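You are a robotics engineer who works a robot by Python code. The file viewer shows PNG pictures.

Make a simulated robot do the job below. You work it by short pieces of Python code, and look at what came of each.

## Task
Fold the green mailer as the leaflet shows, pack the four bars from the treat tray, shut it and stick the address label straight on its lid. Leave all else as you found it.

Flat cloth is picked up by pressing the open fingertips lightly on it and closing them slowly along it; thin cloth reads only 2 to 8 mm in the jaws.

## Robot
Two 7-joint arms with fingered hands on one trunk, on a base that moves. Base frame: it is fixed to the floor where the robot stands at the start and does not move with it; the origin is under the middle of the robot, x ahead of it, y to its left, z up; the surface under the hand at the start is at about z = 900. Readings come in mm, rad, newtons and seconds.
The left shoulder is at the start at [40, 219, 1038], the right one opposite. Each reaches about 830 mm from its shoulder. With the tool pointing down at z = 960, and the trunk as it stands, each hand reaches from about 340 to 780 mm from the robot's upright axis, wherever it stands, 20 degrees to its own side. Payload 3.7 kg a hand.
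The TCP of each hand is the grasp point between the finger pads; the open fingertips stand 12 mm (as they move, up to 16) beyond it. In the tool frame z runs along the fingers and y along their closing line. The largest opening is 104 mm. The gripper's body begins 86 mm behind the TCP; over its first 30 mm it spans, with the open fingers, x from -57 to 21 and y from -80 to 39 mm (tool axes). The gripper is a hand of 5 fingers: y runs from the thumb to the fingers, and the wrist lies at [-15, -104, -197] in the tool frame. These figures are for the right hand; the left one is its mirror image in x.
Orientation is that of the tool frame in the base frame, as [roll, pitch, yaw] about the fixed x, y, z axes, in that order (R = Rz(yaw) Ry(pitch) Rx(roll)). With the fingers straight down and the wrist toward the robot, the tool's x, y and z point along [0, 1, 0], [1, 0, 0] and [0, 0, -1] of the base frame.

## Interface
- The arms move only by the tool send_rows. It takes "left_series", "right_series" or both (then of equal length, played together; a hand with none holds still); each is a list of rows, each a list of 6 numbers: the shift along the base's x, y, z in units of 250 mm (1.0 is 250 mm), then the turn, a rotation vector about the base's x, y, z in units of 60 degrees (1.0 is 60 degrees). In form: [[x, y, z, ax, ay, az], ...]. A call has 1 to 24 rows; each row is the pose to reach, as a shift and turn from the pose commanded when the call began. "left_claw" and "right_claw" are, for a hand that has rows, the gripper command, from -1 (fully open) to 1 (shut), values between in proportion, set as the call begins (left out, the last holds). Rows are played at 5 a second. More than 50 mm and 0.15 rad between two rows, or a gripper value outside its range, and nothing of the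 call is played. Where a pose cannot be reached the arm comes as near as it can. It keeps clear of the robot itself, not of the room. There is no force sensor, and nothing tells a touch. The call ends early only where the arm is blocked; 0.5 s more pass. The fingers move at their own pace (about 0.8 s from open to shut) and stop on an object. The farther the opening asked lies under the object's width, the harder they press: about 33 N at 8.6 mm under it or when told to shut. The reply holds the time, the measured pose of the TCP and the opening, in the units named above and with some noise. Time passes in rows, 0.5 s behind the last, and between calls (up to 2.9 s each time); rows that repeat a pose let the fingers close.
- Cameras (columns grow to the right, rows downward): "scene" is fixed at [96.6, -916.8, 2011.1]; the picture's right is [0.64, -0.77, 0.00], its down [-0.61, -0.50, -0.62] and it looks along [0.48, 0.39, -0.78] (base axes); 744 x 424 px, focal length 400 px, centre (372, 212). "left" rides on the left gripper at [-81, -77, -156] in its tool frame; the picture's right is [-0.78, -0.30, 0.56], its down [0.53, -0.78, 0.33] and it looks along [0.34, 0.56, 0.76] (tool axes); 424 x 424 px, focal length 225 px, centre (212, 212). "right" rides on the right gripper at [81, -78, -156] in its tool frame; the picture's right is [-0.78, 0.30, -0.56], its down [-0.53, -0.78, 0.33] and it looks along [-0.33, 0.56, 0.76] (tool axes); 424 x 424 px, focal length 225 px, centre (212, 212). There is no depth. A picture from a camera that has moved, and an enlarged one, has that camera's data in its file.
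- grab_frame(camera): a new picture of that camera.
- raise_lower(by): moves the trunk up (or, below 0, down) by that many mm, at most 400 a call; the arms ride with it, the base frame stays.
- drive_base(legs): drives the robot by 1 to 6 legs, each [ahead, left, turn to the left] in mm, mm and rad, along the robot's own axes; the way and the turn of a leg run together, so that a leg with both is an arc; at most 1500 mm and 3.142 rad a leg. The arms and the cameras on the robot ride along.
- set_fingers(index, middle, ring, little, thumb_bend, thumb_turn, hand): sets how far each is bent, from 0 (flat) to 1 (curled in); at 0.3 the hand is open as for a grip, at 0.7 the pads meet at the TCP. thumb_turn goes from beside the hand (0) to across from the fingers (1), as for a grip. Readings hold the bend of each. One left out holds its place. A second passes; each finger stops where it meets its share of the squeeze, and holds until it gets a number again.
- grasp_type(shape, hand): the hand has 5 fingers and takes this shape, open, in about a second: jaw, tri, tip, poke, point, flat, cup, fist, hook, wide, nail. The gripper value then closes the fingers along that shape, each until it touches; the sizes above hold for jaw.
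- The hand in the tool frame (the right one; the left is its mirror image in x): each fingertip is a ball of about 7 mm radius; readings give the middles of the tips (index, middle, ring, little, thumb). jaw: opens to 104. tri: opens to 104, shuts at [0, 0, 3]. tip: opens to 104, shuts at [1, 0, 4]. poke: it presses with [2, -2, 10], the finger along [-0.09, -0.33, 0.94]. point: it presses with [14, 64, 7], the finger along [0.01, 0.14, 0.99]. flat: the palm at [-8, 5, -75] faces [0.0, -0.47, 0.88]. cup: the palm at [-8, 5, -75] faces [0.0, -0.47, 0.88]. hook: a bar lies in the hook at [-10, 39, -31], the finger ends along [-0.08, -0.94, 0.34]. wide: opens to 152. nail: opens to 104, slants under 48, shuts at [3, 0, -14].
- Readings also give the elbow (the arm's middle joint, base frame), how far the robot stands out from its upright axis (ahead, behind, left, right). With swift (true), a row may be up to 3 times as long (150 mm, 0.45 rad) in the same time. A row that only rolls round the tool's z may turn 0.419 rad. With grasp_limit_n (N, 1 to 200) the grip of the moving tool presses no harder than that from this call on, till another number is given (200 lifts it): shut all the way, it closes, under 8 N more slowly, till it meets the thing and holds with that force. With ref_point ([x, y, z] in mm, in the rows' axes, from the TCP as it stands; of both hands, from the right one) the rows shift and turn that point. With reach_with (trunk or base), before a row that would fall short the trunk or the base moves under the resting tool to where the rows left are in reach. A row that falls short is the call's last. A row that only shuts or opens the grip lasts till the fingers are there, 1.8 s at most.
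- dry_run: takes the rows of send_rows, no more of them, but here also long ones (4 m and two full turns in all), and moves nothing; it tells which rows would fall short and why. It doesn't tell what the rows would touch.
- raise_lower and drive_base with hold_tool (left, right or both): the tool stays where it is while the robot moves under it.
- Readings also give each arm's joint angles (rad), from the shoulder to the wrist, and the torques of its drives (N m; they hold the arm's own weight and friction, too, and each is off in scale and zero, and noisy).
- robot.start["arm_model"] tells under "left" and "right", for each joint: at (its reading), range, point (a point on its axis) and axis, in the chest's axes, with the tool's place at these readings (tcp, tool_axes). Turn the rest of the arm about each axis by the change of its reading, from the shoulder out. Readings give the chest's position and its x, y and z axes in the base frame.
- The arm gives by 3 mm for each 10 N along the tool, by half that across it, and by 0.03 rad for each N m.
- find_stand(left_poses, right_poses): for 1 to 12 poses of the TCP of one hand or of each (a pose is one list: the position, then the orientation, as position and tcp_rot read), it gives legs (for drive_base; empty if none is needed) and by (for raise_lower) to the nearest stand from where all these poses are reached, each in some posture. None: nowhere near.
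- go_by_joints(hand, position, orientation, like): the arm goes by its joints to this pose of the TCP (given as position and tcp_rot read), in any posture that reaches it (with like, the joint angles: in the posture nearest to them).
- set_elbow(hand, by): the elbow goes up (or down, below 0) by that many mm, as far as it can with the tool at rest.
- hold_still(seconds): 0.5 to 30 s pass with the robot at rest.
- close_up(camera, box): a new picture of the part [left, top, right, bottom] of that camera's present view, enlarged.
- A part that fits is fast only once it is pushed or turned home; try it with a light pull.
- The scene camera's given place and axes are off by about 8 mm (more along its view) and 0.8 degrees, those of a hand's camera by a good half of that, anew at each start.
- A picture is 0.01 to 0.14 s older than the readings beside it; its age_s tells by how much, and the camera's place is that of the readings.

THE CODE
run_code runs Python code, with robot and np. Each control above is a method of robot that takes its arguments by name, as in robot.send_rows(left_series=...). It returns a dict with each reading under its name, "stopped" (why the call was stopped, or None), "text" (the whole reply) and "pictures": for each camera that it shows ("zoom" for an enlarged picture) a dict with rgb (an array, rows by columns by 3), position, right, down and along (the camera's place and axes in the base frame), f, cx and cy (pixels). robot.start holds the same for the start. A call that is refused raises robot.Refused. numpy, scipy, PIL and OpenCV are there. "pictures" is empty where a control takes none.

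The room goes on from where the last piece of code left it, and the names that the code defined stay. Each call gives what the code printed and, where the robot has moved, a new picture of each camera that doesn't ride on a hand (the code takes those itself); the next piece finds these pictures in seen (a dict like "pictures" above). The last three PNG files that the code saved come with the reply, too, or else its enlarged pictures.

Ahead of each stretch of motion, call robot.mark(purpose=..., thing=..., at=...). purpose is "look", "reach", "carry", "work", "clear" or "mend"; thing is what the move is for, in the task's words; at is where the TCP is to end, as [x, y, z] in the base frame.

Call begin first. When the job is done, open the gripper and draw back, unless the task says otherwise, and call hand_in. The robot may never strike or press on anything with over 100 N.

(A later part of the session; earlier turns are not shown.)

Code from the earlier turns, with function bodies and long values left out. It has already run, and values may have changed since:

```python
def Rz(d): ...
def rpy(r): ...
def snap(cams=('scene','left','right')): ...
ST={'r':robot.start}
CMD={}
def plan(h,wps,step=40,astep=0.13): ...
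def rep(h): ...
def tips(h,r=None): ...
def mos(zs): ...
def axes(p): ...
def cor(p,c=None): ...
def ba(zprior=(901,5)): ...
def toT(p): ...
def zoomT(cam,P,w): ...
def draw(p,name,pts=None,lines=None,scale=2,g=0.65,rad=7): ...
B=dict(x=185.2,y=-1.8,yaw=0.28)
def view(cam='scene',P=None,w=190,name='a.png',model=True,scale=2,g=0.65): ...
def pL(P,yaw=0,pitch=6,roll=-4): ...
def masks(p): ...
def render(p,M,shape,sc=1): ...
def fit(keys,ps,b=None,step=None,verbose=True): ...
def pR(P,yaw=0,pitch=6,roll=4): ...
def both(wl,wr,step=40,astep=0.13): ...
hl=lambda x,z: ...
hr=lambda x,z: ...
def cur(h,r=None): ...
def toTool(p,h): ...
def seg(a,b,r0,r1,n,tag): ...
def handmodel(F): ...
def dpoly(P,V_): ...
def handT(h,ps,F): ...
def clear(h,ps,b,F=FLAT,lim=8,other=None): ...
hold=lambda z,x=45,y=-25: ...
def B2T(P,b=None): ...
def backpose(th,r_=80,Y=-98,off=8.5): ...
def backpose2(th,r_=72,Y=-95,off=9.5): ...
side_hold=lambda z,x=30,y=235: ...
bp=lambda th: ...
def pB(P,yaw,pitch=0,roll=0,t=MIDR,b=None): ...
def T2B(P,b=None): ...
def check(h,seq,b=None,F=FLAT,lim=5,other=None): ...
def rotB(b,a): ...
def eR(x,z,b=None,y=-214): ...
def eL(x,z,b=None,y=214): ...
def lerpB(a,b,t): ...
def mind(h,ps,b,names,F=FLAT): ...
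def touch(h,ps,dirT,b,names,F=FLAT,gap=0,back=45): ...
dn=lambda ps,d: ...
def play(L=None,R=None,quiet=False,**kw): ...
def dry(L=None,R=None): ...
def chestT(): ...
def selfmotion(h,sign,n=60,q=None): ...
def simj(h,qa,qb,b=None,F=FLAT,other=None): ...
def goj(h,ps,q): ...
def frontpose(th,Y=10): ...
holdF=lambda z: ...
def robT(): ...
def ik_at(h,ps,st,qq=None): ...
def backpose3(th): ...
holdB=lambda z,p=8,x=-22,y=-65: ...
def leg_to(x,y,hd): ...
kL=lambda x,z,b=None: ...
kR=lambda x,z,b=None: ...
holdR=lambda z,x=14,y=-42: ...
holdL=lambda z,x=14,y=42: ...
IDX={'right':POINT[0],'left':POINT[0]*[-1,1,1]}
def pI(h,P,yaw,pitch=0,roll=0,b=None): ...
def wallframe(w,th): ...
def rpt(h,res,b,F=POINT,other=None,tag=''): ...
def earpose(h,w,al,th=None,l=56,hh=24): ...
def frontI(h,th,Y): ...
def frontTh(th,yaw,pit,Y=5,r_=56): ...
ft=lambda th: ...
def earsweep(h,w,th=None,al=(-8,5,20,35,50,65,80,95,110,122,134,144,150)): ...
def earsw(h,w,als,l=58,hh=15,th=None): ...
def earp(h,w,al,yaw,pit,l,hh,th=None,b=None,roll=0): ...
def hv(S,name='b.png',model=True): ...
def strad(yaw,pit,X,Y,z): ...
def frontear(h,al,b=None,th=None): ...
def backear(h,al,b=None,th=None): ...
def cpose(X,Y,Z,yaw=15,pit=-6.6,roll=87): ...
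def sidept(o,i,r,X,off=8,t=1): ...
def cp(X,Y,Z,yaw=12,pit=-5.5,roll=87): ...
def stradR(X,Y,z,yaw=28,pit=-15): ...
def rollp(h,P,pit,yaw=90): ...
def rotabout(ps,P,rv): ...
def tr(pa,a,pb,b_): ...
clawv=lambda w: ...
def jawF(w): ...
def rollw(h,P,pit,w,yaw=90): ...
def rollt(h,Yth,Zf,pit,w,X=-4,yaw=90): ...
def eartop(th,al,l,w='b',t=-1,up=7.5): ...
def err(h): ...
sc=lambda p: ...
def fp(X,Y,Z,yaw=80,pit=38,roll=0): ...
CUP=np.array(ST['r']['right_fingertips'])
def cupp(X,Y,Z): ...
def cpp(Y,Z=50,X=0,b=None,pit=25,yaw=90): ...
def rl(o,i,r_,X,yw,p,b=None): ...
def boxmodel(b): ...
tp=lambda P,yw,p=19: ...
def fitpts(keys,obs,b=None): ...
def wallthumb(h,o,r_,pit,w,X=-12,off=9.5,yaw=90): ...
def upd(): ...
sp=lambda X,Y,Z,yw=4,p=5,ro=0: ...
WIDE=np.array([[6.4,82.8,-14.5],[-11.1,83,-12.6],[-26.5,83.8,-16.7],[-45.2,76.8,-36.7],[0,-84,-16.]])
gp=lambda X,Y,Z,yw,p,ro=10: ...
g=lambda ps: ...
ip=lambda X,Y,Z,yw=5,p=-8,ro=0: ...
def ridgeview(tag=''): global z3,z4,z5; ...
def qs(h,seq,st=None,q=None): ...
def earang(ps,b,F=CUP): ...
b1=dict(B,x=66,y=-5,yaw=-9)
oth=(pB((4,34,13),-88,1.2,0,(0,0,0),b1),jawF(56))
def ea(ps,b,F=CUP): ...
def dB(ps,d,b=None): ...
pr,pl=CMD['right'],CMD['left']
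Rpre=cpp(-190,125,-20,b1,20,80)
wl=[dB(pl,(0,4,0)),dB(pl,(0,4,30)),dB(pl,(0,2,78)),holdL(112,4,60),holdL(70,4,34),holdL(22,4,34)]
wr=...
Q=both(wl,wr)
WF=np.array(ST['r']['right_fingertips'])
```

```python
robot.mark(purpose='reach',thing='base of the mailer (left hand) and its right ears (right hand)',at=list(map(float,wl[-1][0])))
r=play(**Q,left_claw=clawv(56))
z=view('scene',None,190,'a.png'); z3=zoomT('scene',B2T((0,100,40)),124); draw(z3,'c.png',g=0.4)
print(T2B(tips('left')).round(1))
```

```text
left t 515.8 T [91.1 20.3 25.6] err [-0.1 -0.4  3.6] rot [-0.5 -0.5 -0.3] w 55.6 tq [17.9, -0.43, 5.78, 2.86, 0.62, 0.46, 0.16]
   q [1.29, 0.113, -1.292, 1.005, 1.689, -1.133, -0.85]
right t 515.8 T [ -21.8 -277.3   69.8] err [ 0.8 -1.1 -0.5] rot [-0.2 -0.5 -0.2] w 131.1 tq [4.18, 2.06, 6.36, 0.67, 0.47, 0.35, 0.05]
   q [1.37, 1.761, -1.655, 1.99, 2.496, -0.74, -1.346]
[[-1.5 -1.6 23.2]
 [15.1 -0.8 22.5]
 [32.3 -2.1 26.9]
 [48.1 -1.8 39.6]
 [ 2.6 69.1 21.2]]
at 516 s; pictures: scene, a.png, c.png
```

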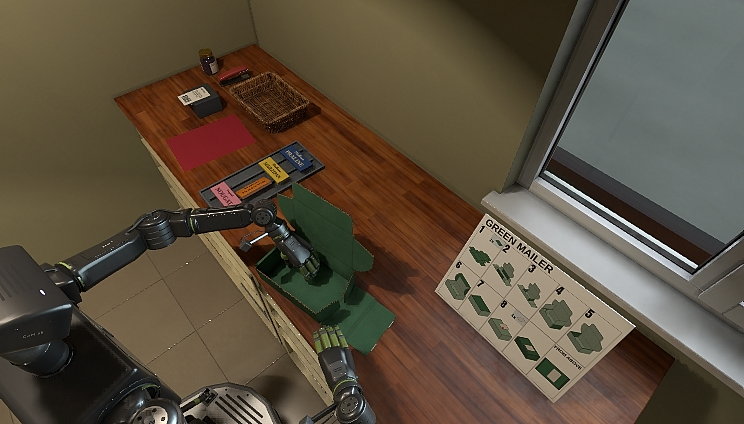

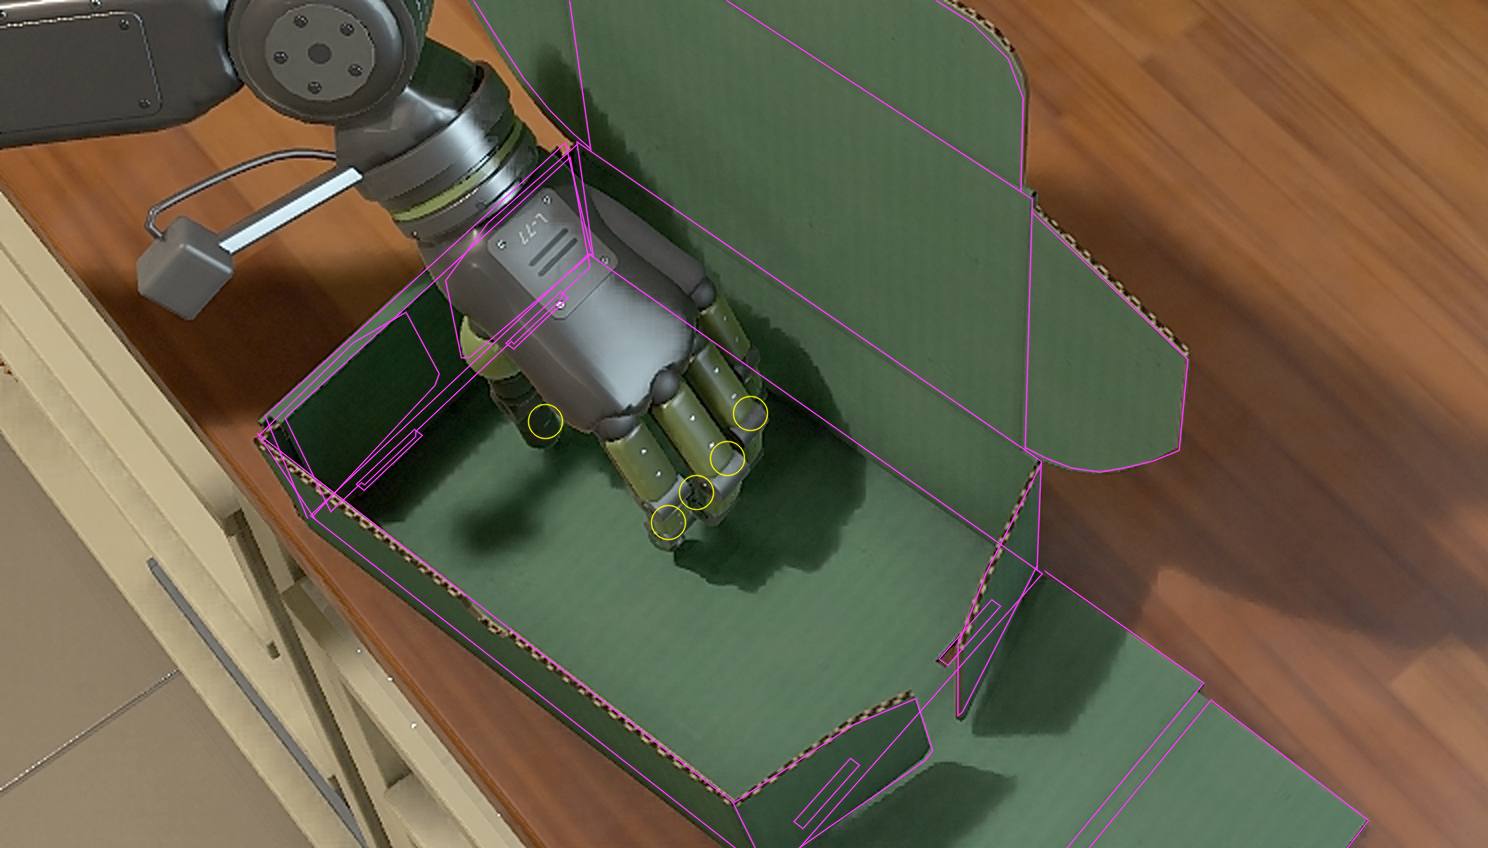

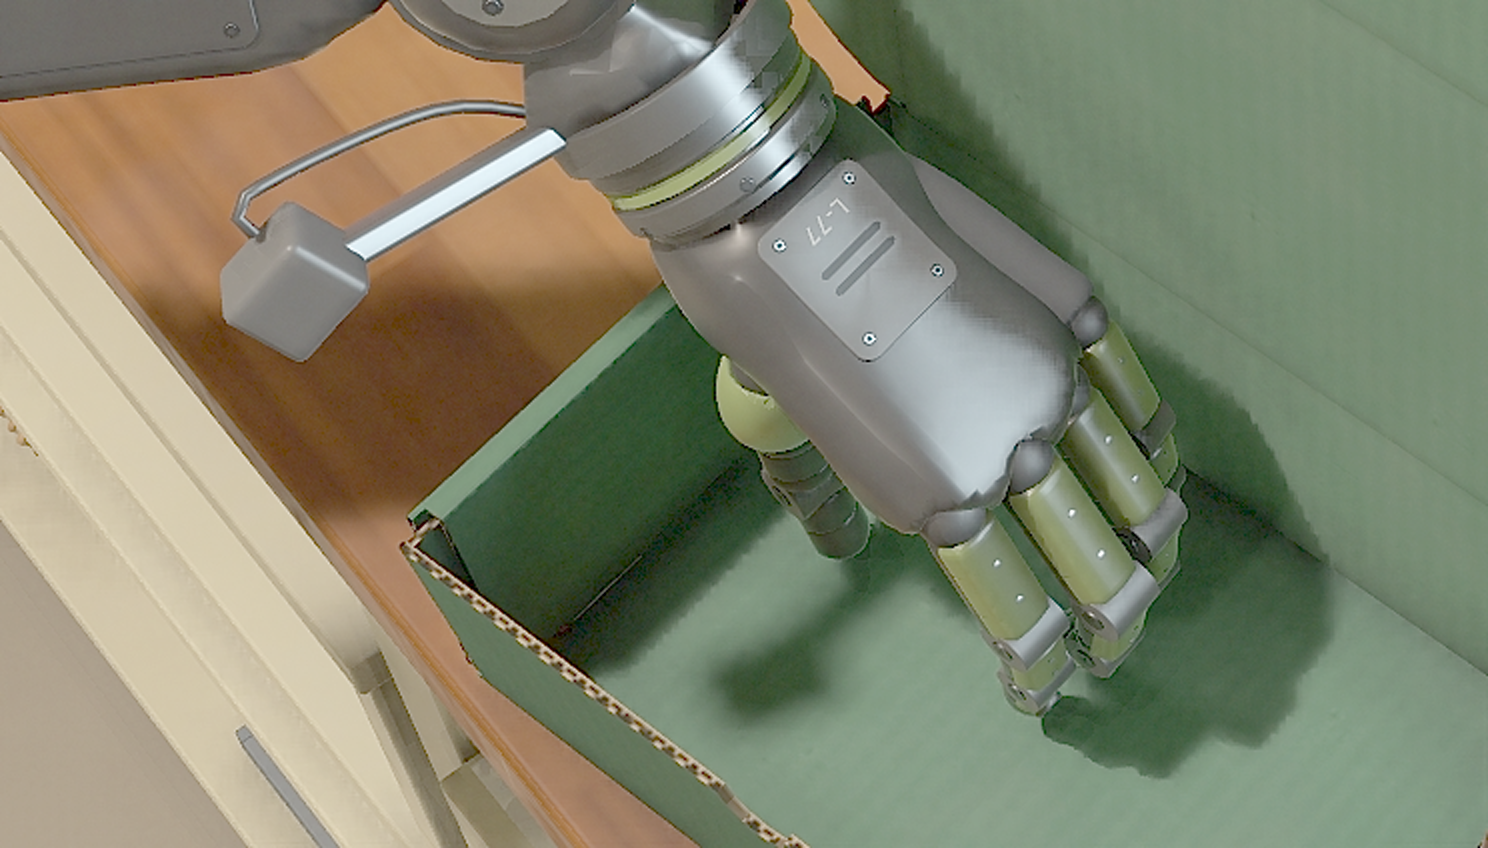

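```python
robot.mark(purpose='reach',thing='base of the mailer',at=list(map(float,holdL(7,4,34)[0])))
r=robot.grasp_type(shape='cup',hand='right'); ST['r']=r; print(r['stopped'],r['right_fingertips'])
r=play(L=plan('left',[holdL(7,4,34)],step=8))
print(T2B(tips('left')).round(1))
```

```text
None [[18.6, 97.1, -25.3], [-9.2, 109.0, -23.2], [-36.9, 99.2, -26.3], [-62.8, 77.2, -38.5], [58.1, 33.2, -30.0]]
left t 517.6 T [91.3 19.6 16. ] err [ 0.1 -1.1  9. ] rot [-0.  -0.5 -0.4] w 56.2 tq [12.16, -0.71, 2.28, 1.0, -0.03, 0.09, -0.08]
   q [1.276, 0.101, -1.293, 0.983, 1.679, -1.126, -0.864]
[[-1.5 -2.3 13.3]
 [15.1 -1.5 12.6]
 [32.3 -2.9 17.1]
 [48.  -2.7 29.9]
 [ 2.9 69.5 13.1]]
at 518 s; pictures: scene
```

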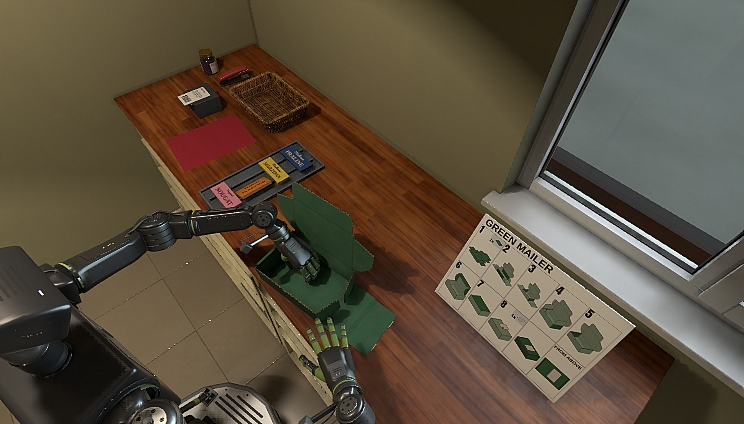

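```python
bb=lambda s:dict(B,**{k:B[k]+(b1[k]-B[k])*s for k in ('x','y','yaw')})
wl=[pB((4,34,8),-88,1.2,0,(0,0,0),bb(s)) for s in (0.1,0.25,0.42,0.6,0.77,0.92,1.04)]
robot.mark(purpose='carry',thing='mailer (right panel over the counter edge)',at=list(map(float,wl[-1][0])))
r=play(L=plan('left',wl))
B.update({k:b1[k] for k in ('x','y','yaw')})
z=zoomT('scene',(B['x']+20,B['y']-40,80),300); fit(['x','y','yaw'],[z])
z=view('scene',(B['x']+10,B['y']-70,40),210,'a.png'); S=snap(['left','right']); hv(S,'b.png')
print(T2B(tips('left')).round(1),r['right_fingertips'])
```

```text
left t 519.4 T [75.3 24.4 16.2] err [ 0.7 -3.8  8.2] rot [-0.2 -0.8 -0.2] w 55.4 tq [13.04, 1.55, 1.41, 0.71, -0.53, -0.45, 0.11]
   q [1.29, 0.016, -1.241, 0.792, 1.782, -1.368, -1.297]
fit 1948 {'x': 93.2, 'y': -13.6, 'yaw': 11.3, 'tilt': 0, 'b': 86.2, 'dr': 0, 'lid': 0.2, 'f': 84, 'ebl': 89, 'ebr': 75, 'efl': 89, 'efr': 73, 'ol': 90, 'il': 180, 'or': 0, 'ir': 0, 'roll': 0}
[[-27.6   9.7  13.4]
 [-11.9   4.6  12.8]
 [  3.7  -2.9  17.4]
 [ 18.4  -8.3  30.2]
 [  2.5  73.2  12.5]] [[18.5, 95.8, -25.5], [-9.4, 109.1, -23.9], [-37.6, 100.9, -28.5], [-64.2, 74.4, -38.5], [52.8, 40.6, -35.1]]
at 519 s; pictures: scene, a.png, b.png
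```

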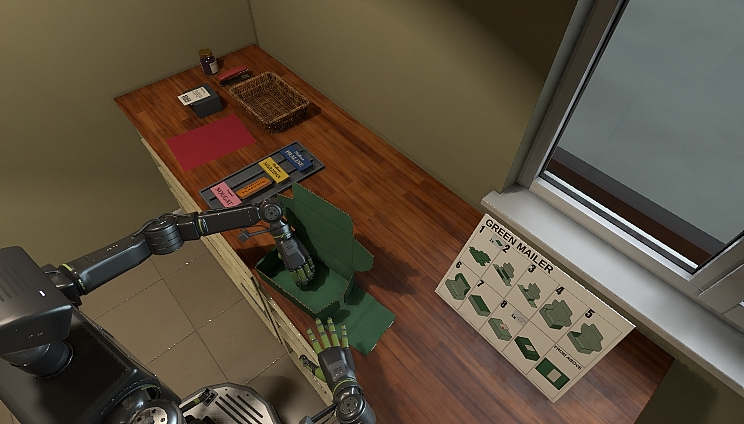

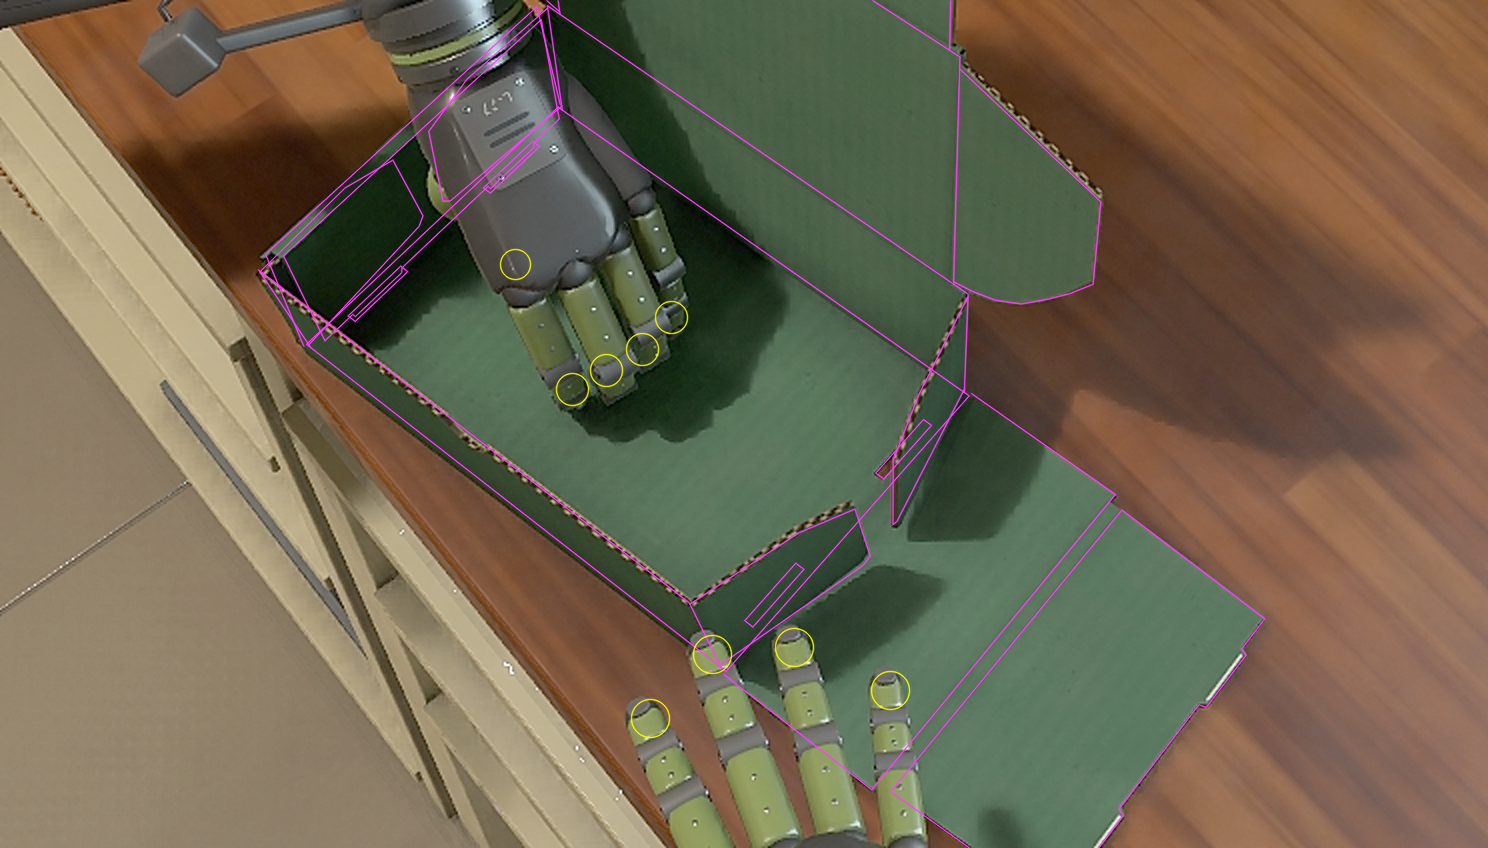

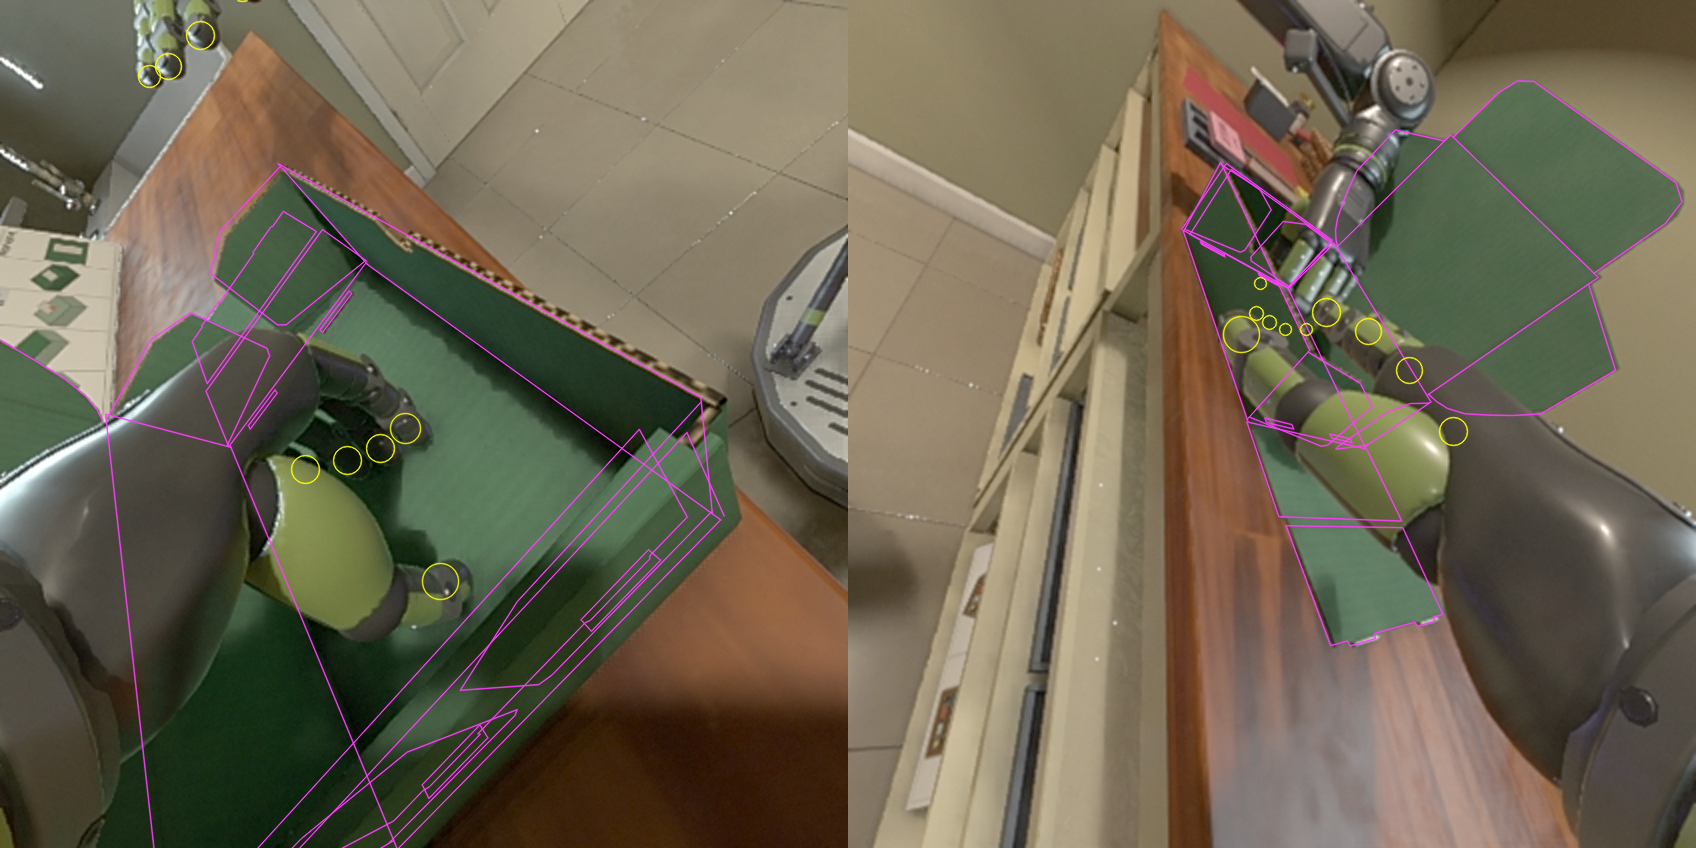

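```python
CUP2=np.array(ST['r']['right_fingertips']); LF=np.array(ST['r']['left_fingertips'])*[-1,1,1]
oth=((np.array(ST['r']['left_position']),rpy(ST['r']['left_tcp_rot'])),LF)
cp2=lambda X,Y,Z,yw,pit=22:pB((X,Y,Z),yw,pit,0,CUP2[1])
W=[cp2(-12,-172,80,82),cp2(-4,-158,50,88),cp2(4,-142,48,90),cp2(2,-100,47,95),cp2(-6,-72,46,100),cp2(-16,-50,44,104)]
for ps in W[1:]:
    c=clear('right',ps,B,CUP2,6,other=oth); c.pop('efr',0); c.pop('ebr',0); print(ea(ps,B,CUP2),c)
Wout=[cp2(-10,-68,62,101),cp2(-8,-100,100,95),cp2(-30,-150,112,85)]
for ps in Wout:
    c=clear('right',ps,B,CUP2,6,other=oth); print(c)
dry(R=plan('right',W+Wout))
```

```text
[(52, 'index'), (56, 'ring')] {}
[(66, 'index'), (76, 'middle')] {}
[(102, 'index'), (112, 'ring')] {}
[(128, 'index'), (140, 'little')] {}
[(146, 'index'), (150, 'little')] {}
{'efr': ('index', -2.5), 'ebr': ('little', -8.1)}
{}
{}
every row is in reach
at 519 s; pictures: scene
```

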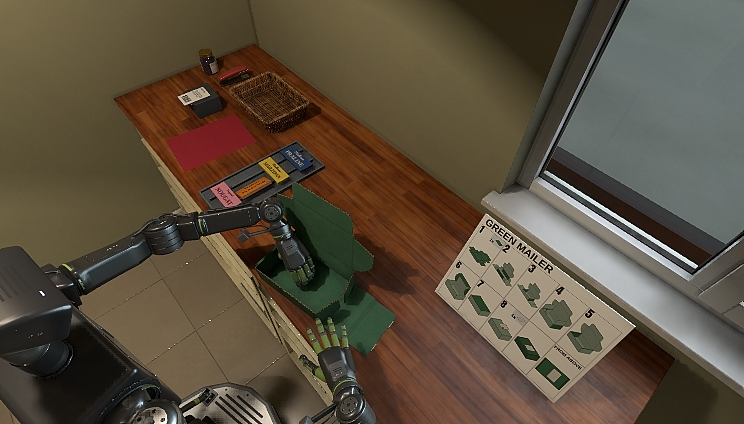

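```python
robot.mark(purpose='work',thing='right ears of the mailer',at=list(map(float,W[-1][0])))
r=play(R=plan('right',W,step=30))
z=view('scene',(B['x']+10,B['y']-70,40),170,'a.png',model=False); S=snap(['left','right']); hv(S,'b.png',model=False)
```

```text
right t 523.0 T [ 117.3 -152.6  -19.4] err [-0.9  0.5 -0.4] rot [ 0.4 -0.5  0.2] w 57.3 tq [17.14, 1.72, 4.5, 1.3, 0.93, -0.21, 0.05]
   q [1.206, 0.654, -1.395, 0.648, 2.433, -1.609, -1.913]
at 523 s; pictures: scene, a.png, b.png
```

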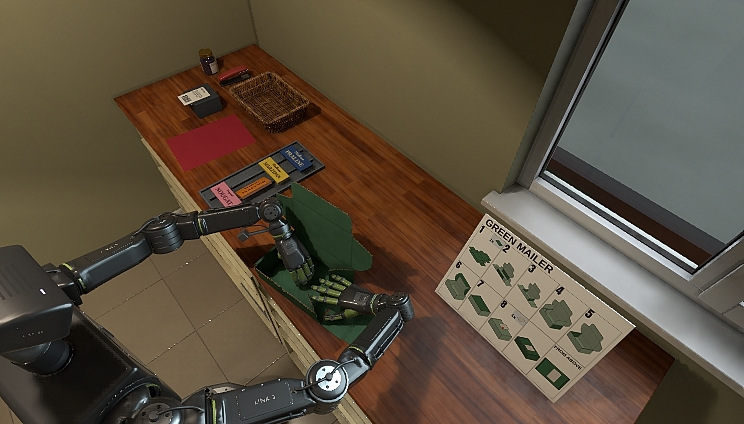

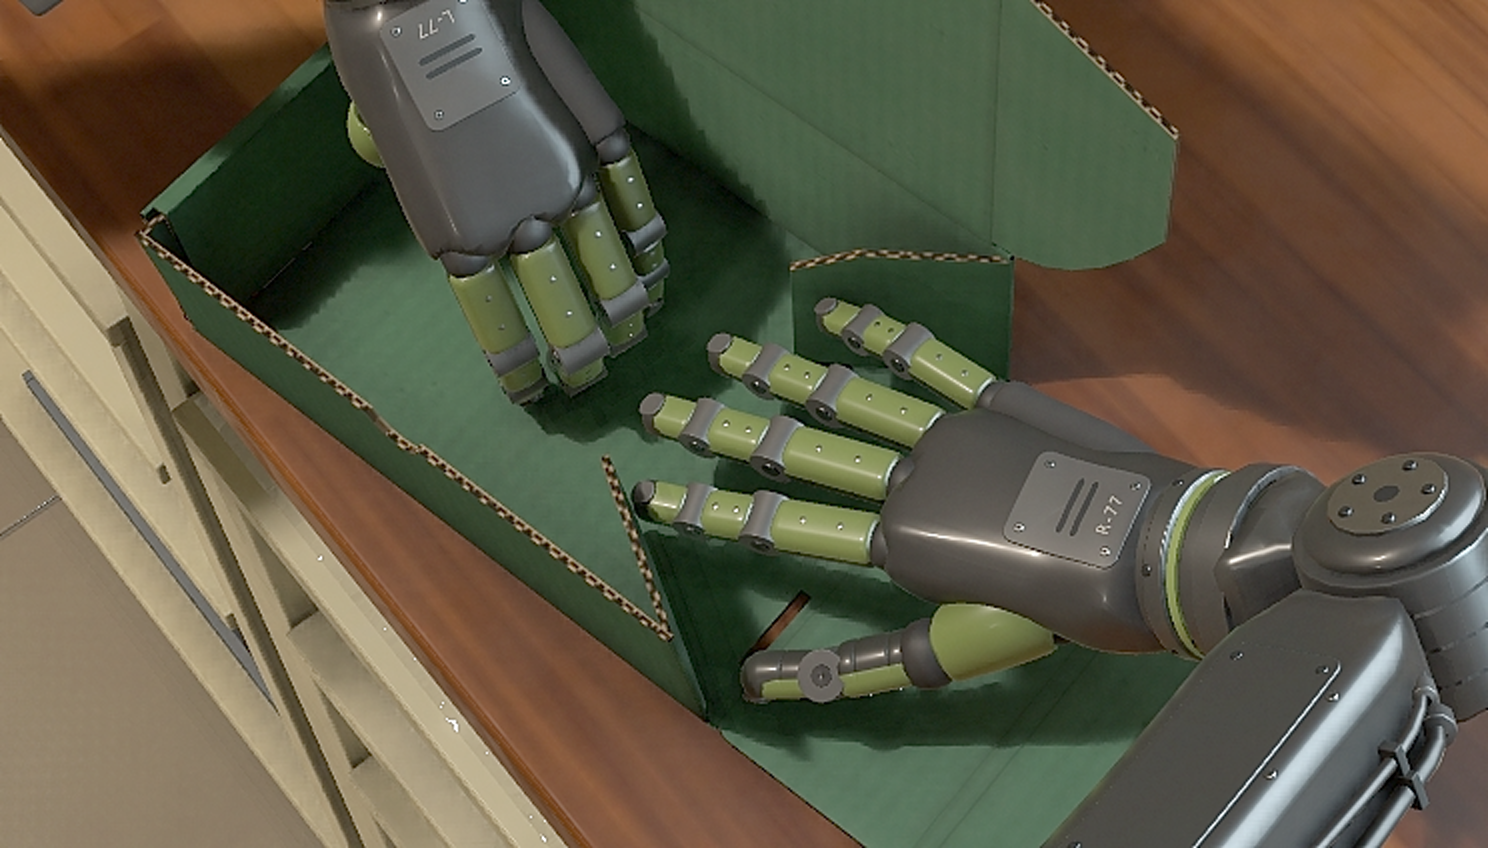

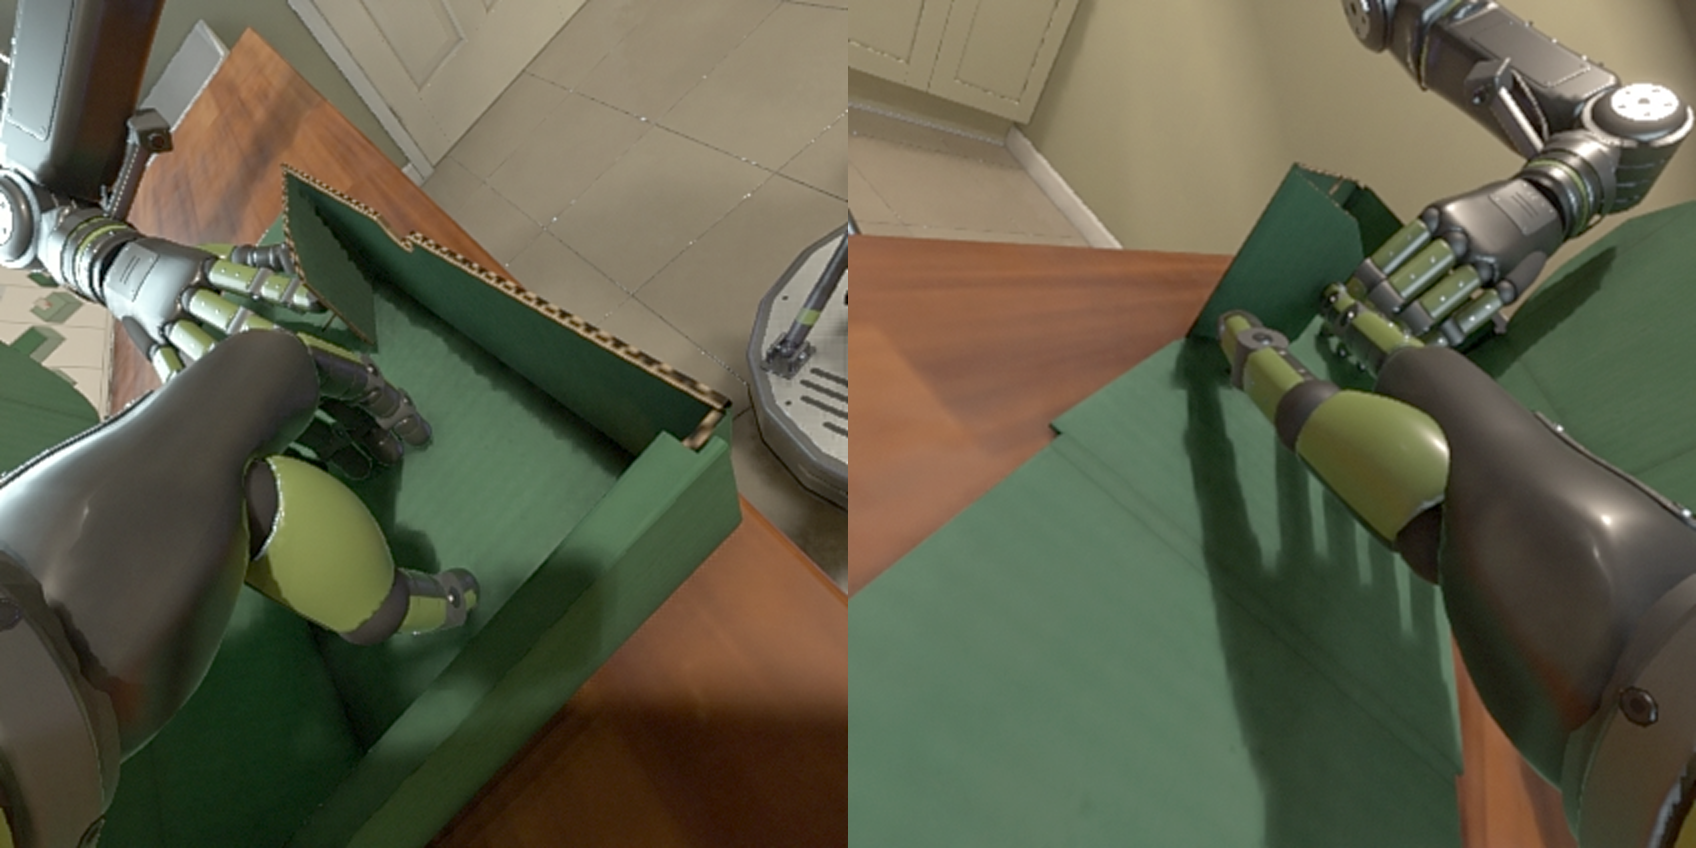

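```python
b=dict(B,efr=145,ebr=145)
fitpts(['efr','ebr'],[(z,(607,457),'efr',3),(z,(792,267),'ebr',3),(z,(862,252),'ebr',4)],b)
```

```text
{'efr': 151.2, 'ebr': 148.1} [ 2.  6. 11.  2. 12.  3.]
at 523 s; pictures: none, as the robot has not moved
```

```python
Wout=[cp2(-10,-68,56,101),cp2(-6,-100,84,96),cp2(-20,-150,104,86),cp2(-90,-215,105,66,20)]
robot.mark(purpose='clear',thing='right ears of the mailer',at=list(map(float,Wout[-1][0])))
r=play(R=plan('right',Wout))
B.update(efr=86,ebr=84)
z=view('scene',(B['x']+10,B['y']-70,40),170,'a.png'); S=snap(['left','right']); hv(S,'b.png')
```

```text
right t 525.2 T [  14.8 -330.9   44.5] err [-2.3  1.2 -0.7] rot [-0.1 -0.5 -0. ] w 59.8 tq [5.61, 7.0, 6.96, 0.16, 0.7, -0.16, 0.11]
   q [0.948, 1.621, -1.309, 1.616, 2.688, -0.993, -1.662]
at 525 s; pictures: scene, a.png, b.png
```

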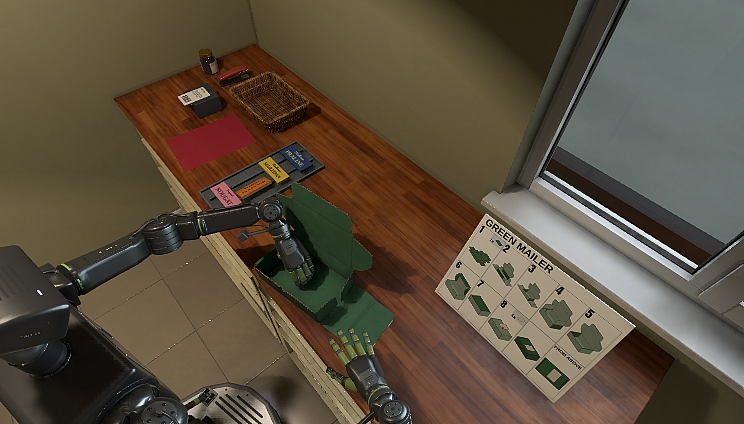

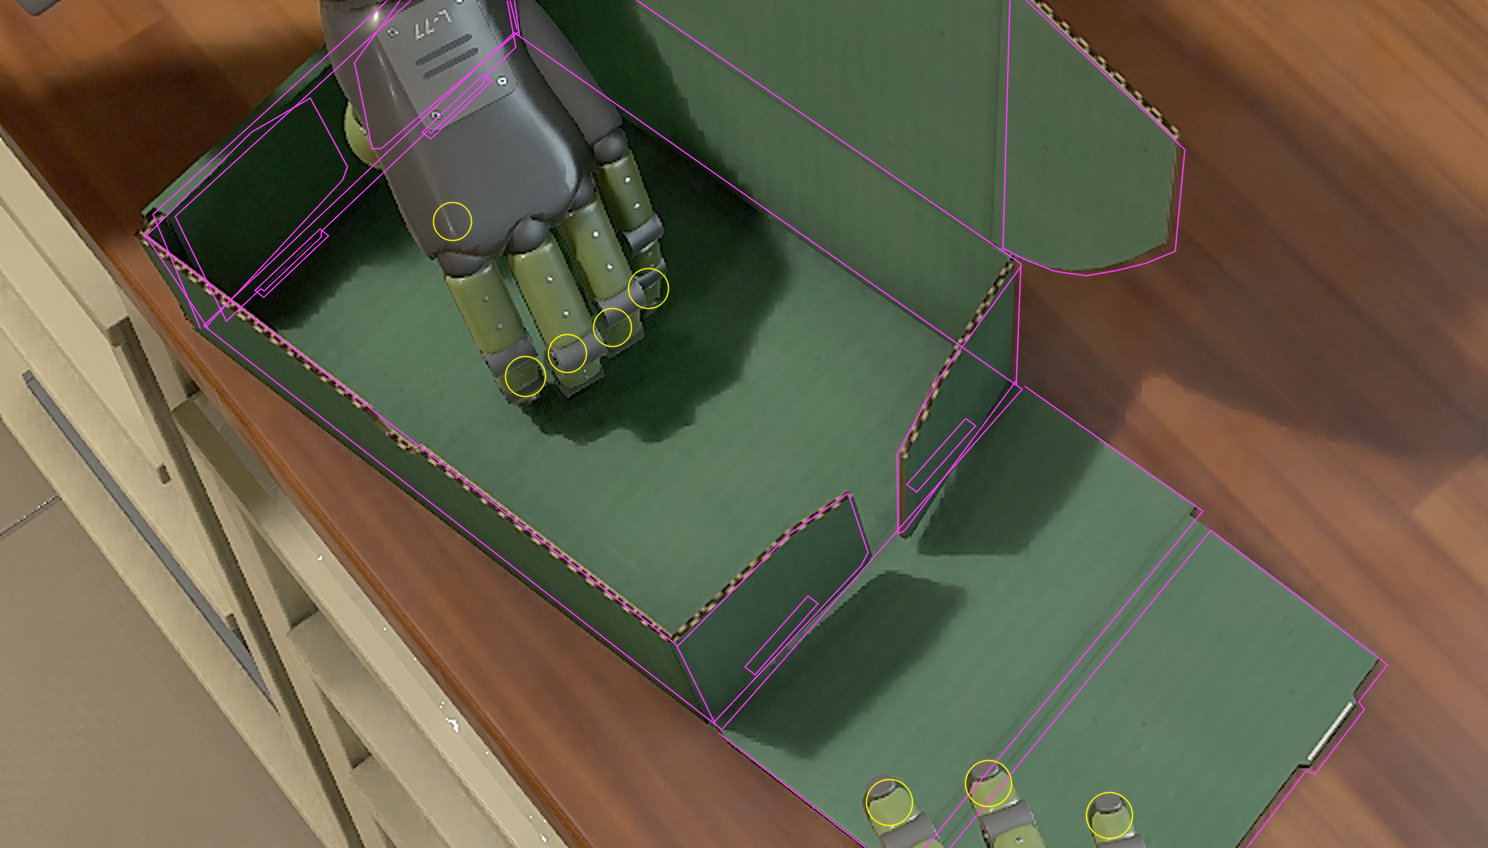

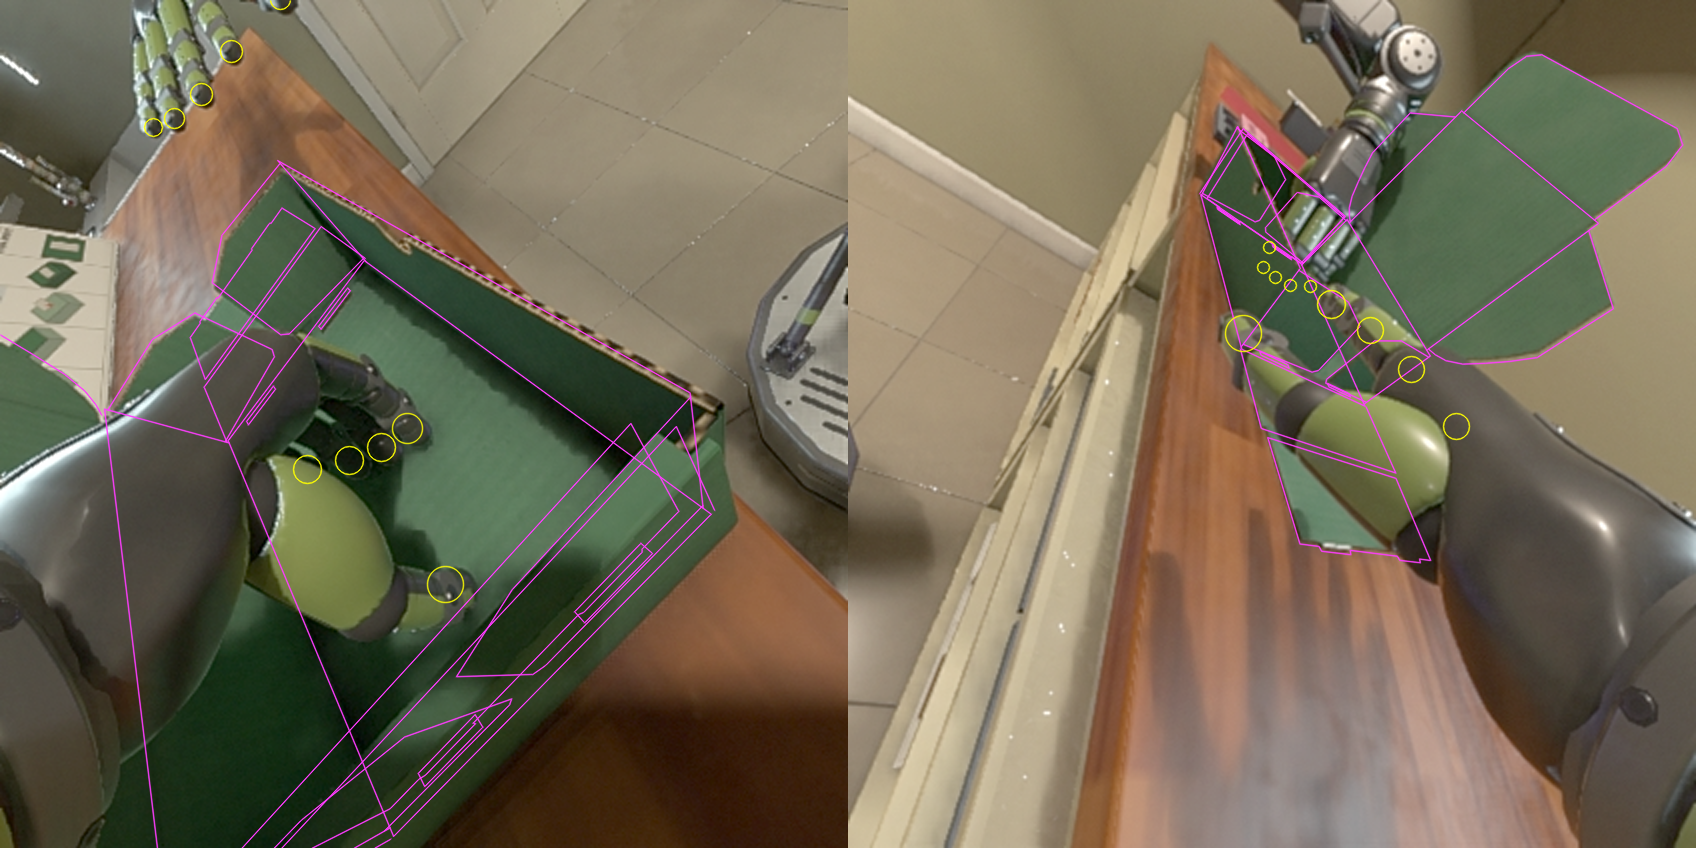

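```python
B.update(efr=85,ebr=82); z=zoomT('scene',(B['x']+20,B['y']-40,80),300); fit(['x','y','yaw'],[z])
LI=np.array(ST['r']['left_fingertips'])[0]
li=lambda X,Y,Z,yw=-109:pB((X,Y,Z),yw,1.2,0,LI)
ps,w,s=touch('left',li(-66,-52,24),Rz(B['yaw'])@[-1,0,0],B,['f'],LF,back=30); print(w,s,clear('left',ps,B,LF,14))
pe_=dB(ps,(-59,50,0)); bE=dict(B,x=42,y=14,yaw=-2.5); print(clear('left',pe_,bE,LF,14))
wl=[dn(CMD['left'],(0,0,16)),dB(ps,(10,0,0)),dB(ps,(0,0,0)),dB(ps,(-22,17,0)),dB(ps,(-42,34,0)),pe_]
dry(L=plan('left',wl,step=20))
```

```text
fit 1979 {'x': 92.8, 'y': -10.5, 'yaw': 11.3, 'tilt': 0, 'b': 86.2, 'dr': 0, 'lid': 0.2, 'f': 84, 'ebl': 89, 'ebr': 82, 'efl': 89, 'efr': 85, 'ol': 90, 'il': 180, 'or': 0, 'ir': 0, 'roll': 0}
f:index 4.1 {'base': ('thumb', 12.5), 'f': ('index', 0.2)}
{'base': ('thumb', 12.5), 'f': ('index', -1.1)}
every row is in reach
at 525 s; pictures: scene, 1138_zoom.png
```

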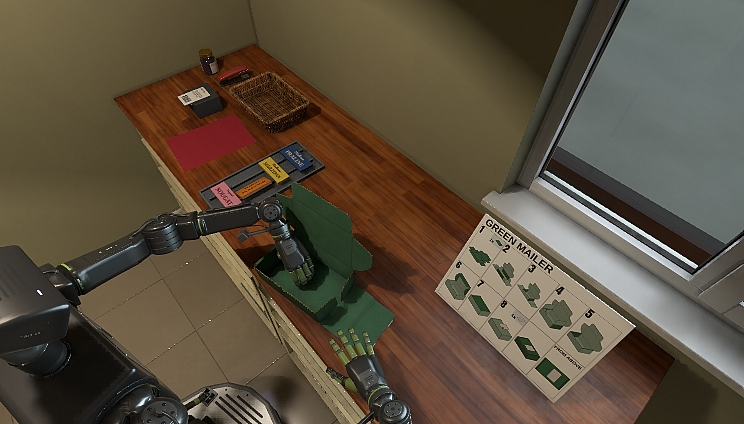

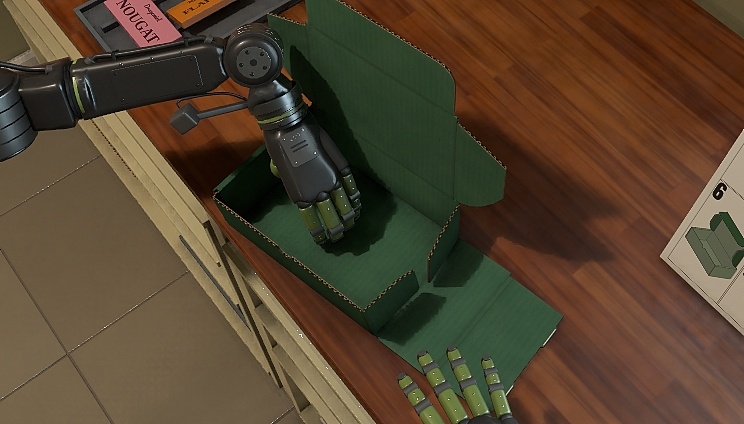

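```python
robot.mark(purpose='carry',thing='mailer (right panel over the counter edge)',at=list(map(float,pe_[0])))
r=play(L=plan('left',wl[:2],step=35)+[wl[2]]+[dB(ps,(-59*s,50*s,0)) for s in (0.18,0.38,0.58,0.8,1)])
r=robot.set_fingers(index=0,middle=1,ring=1,little=1,thumb_bend=1,thumb_turn=1,hand='right'); ST['r']=r
B.update(x=42,y=14,yaw=-2.5); z=zoomT('scene',(B['x']+20,B['y']-40,80),300); fit(['x','y','yaw'],[z])
z=view('scene',(B['x']+10,B['y']-70,40),210,'a.png'); S=snap(['left','right']); hv(S,'b.png')
print(B2T((-75,-239,0)),r['right_fingertips'],IDX)
```

```text
left t 528.5 T [-23.7  -2.9  29.7] err [-1.2  0.9  2.9] rot [-0.6 -0.4 -0.3] w 55.9 tq [15.7, -1.45, 6.61, 2.43, 0.65, 0.39, 0.18]
   q [1.278, 0.258, -1.377, 1.45, 1.775, -1.182, -0.888]
fit 1884 {'x': 40.7, 'y': -3.0, 'yaw': -5.7, 'tilt': 0, 'b': 86.2, 'dr': 0, 'lid': 0.2, 'f': 84, 'ebl': 89, 'ebr': 82, 'efl': 89, 'efr': 85, 'ol': 90, 'il': 180, 'or': 0, 'ir': 0, 'roll': 0}
[ -57.67 -233.37    0.  ] [[12.2, 95.3, -24.4], [-11.0, 46.0, 11.1], [-31.2, 32.4, 9.9], [-57.1, 32.4, -13.0], [31.8, 38.2, -40.6]] {'right': array([ 11.3,  94. , -21.8]), 'left': array([-11.3,  94. , -21.8])}
at 530 s; pictures: scene, a.png, b.png
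```

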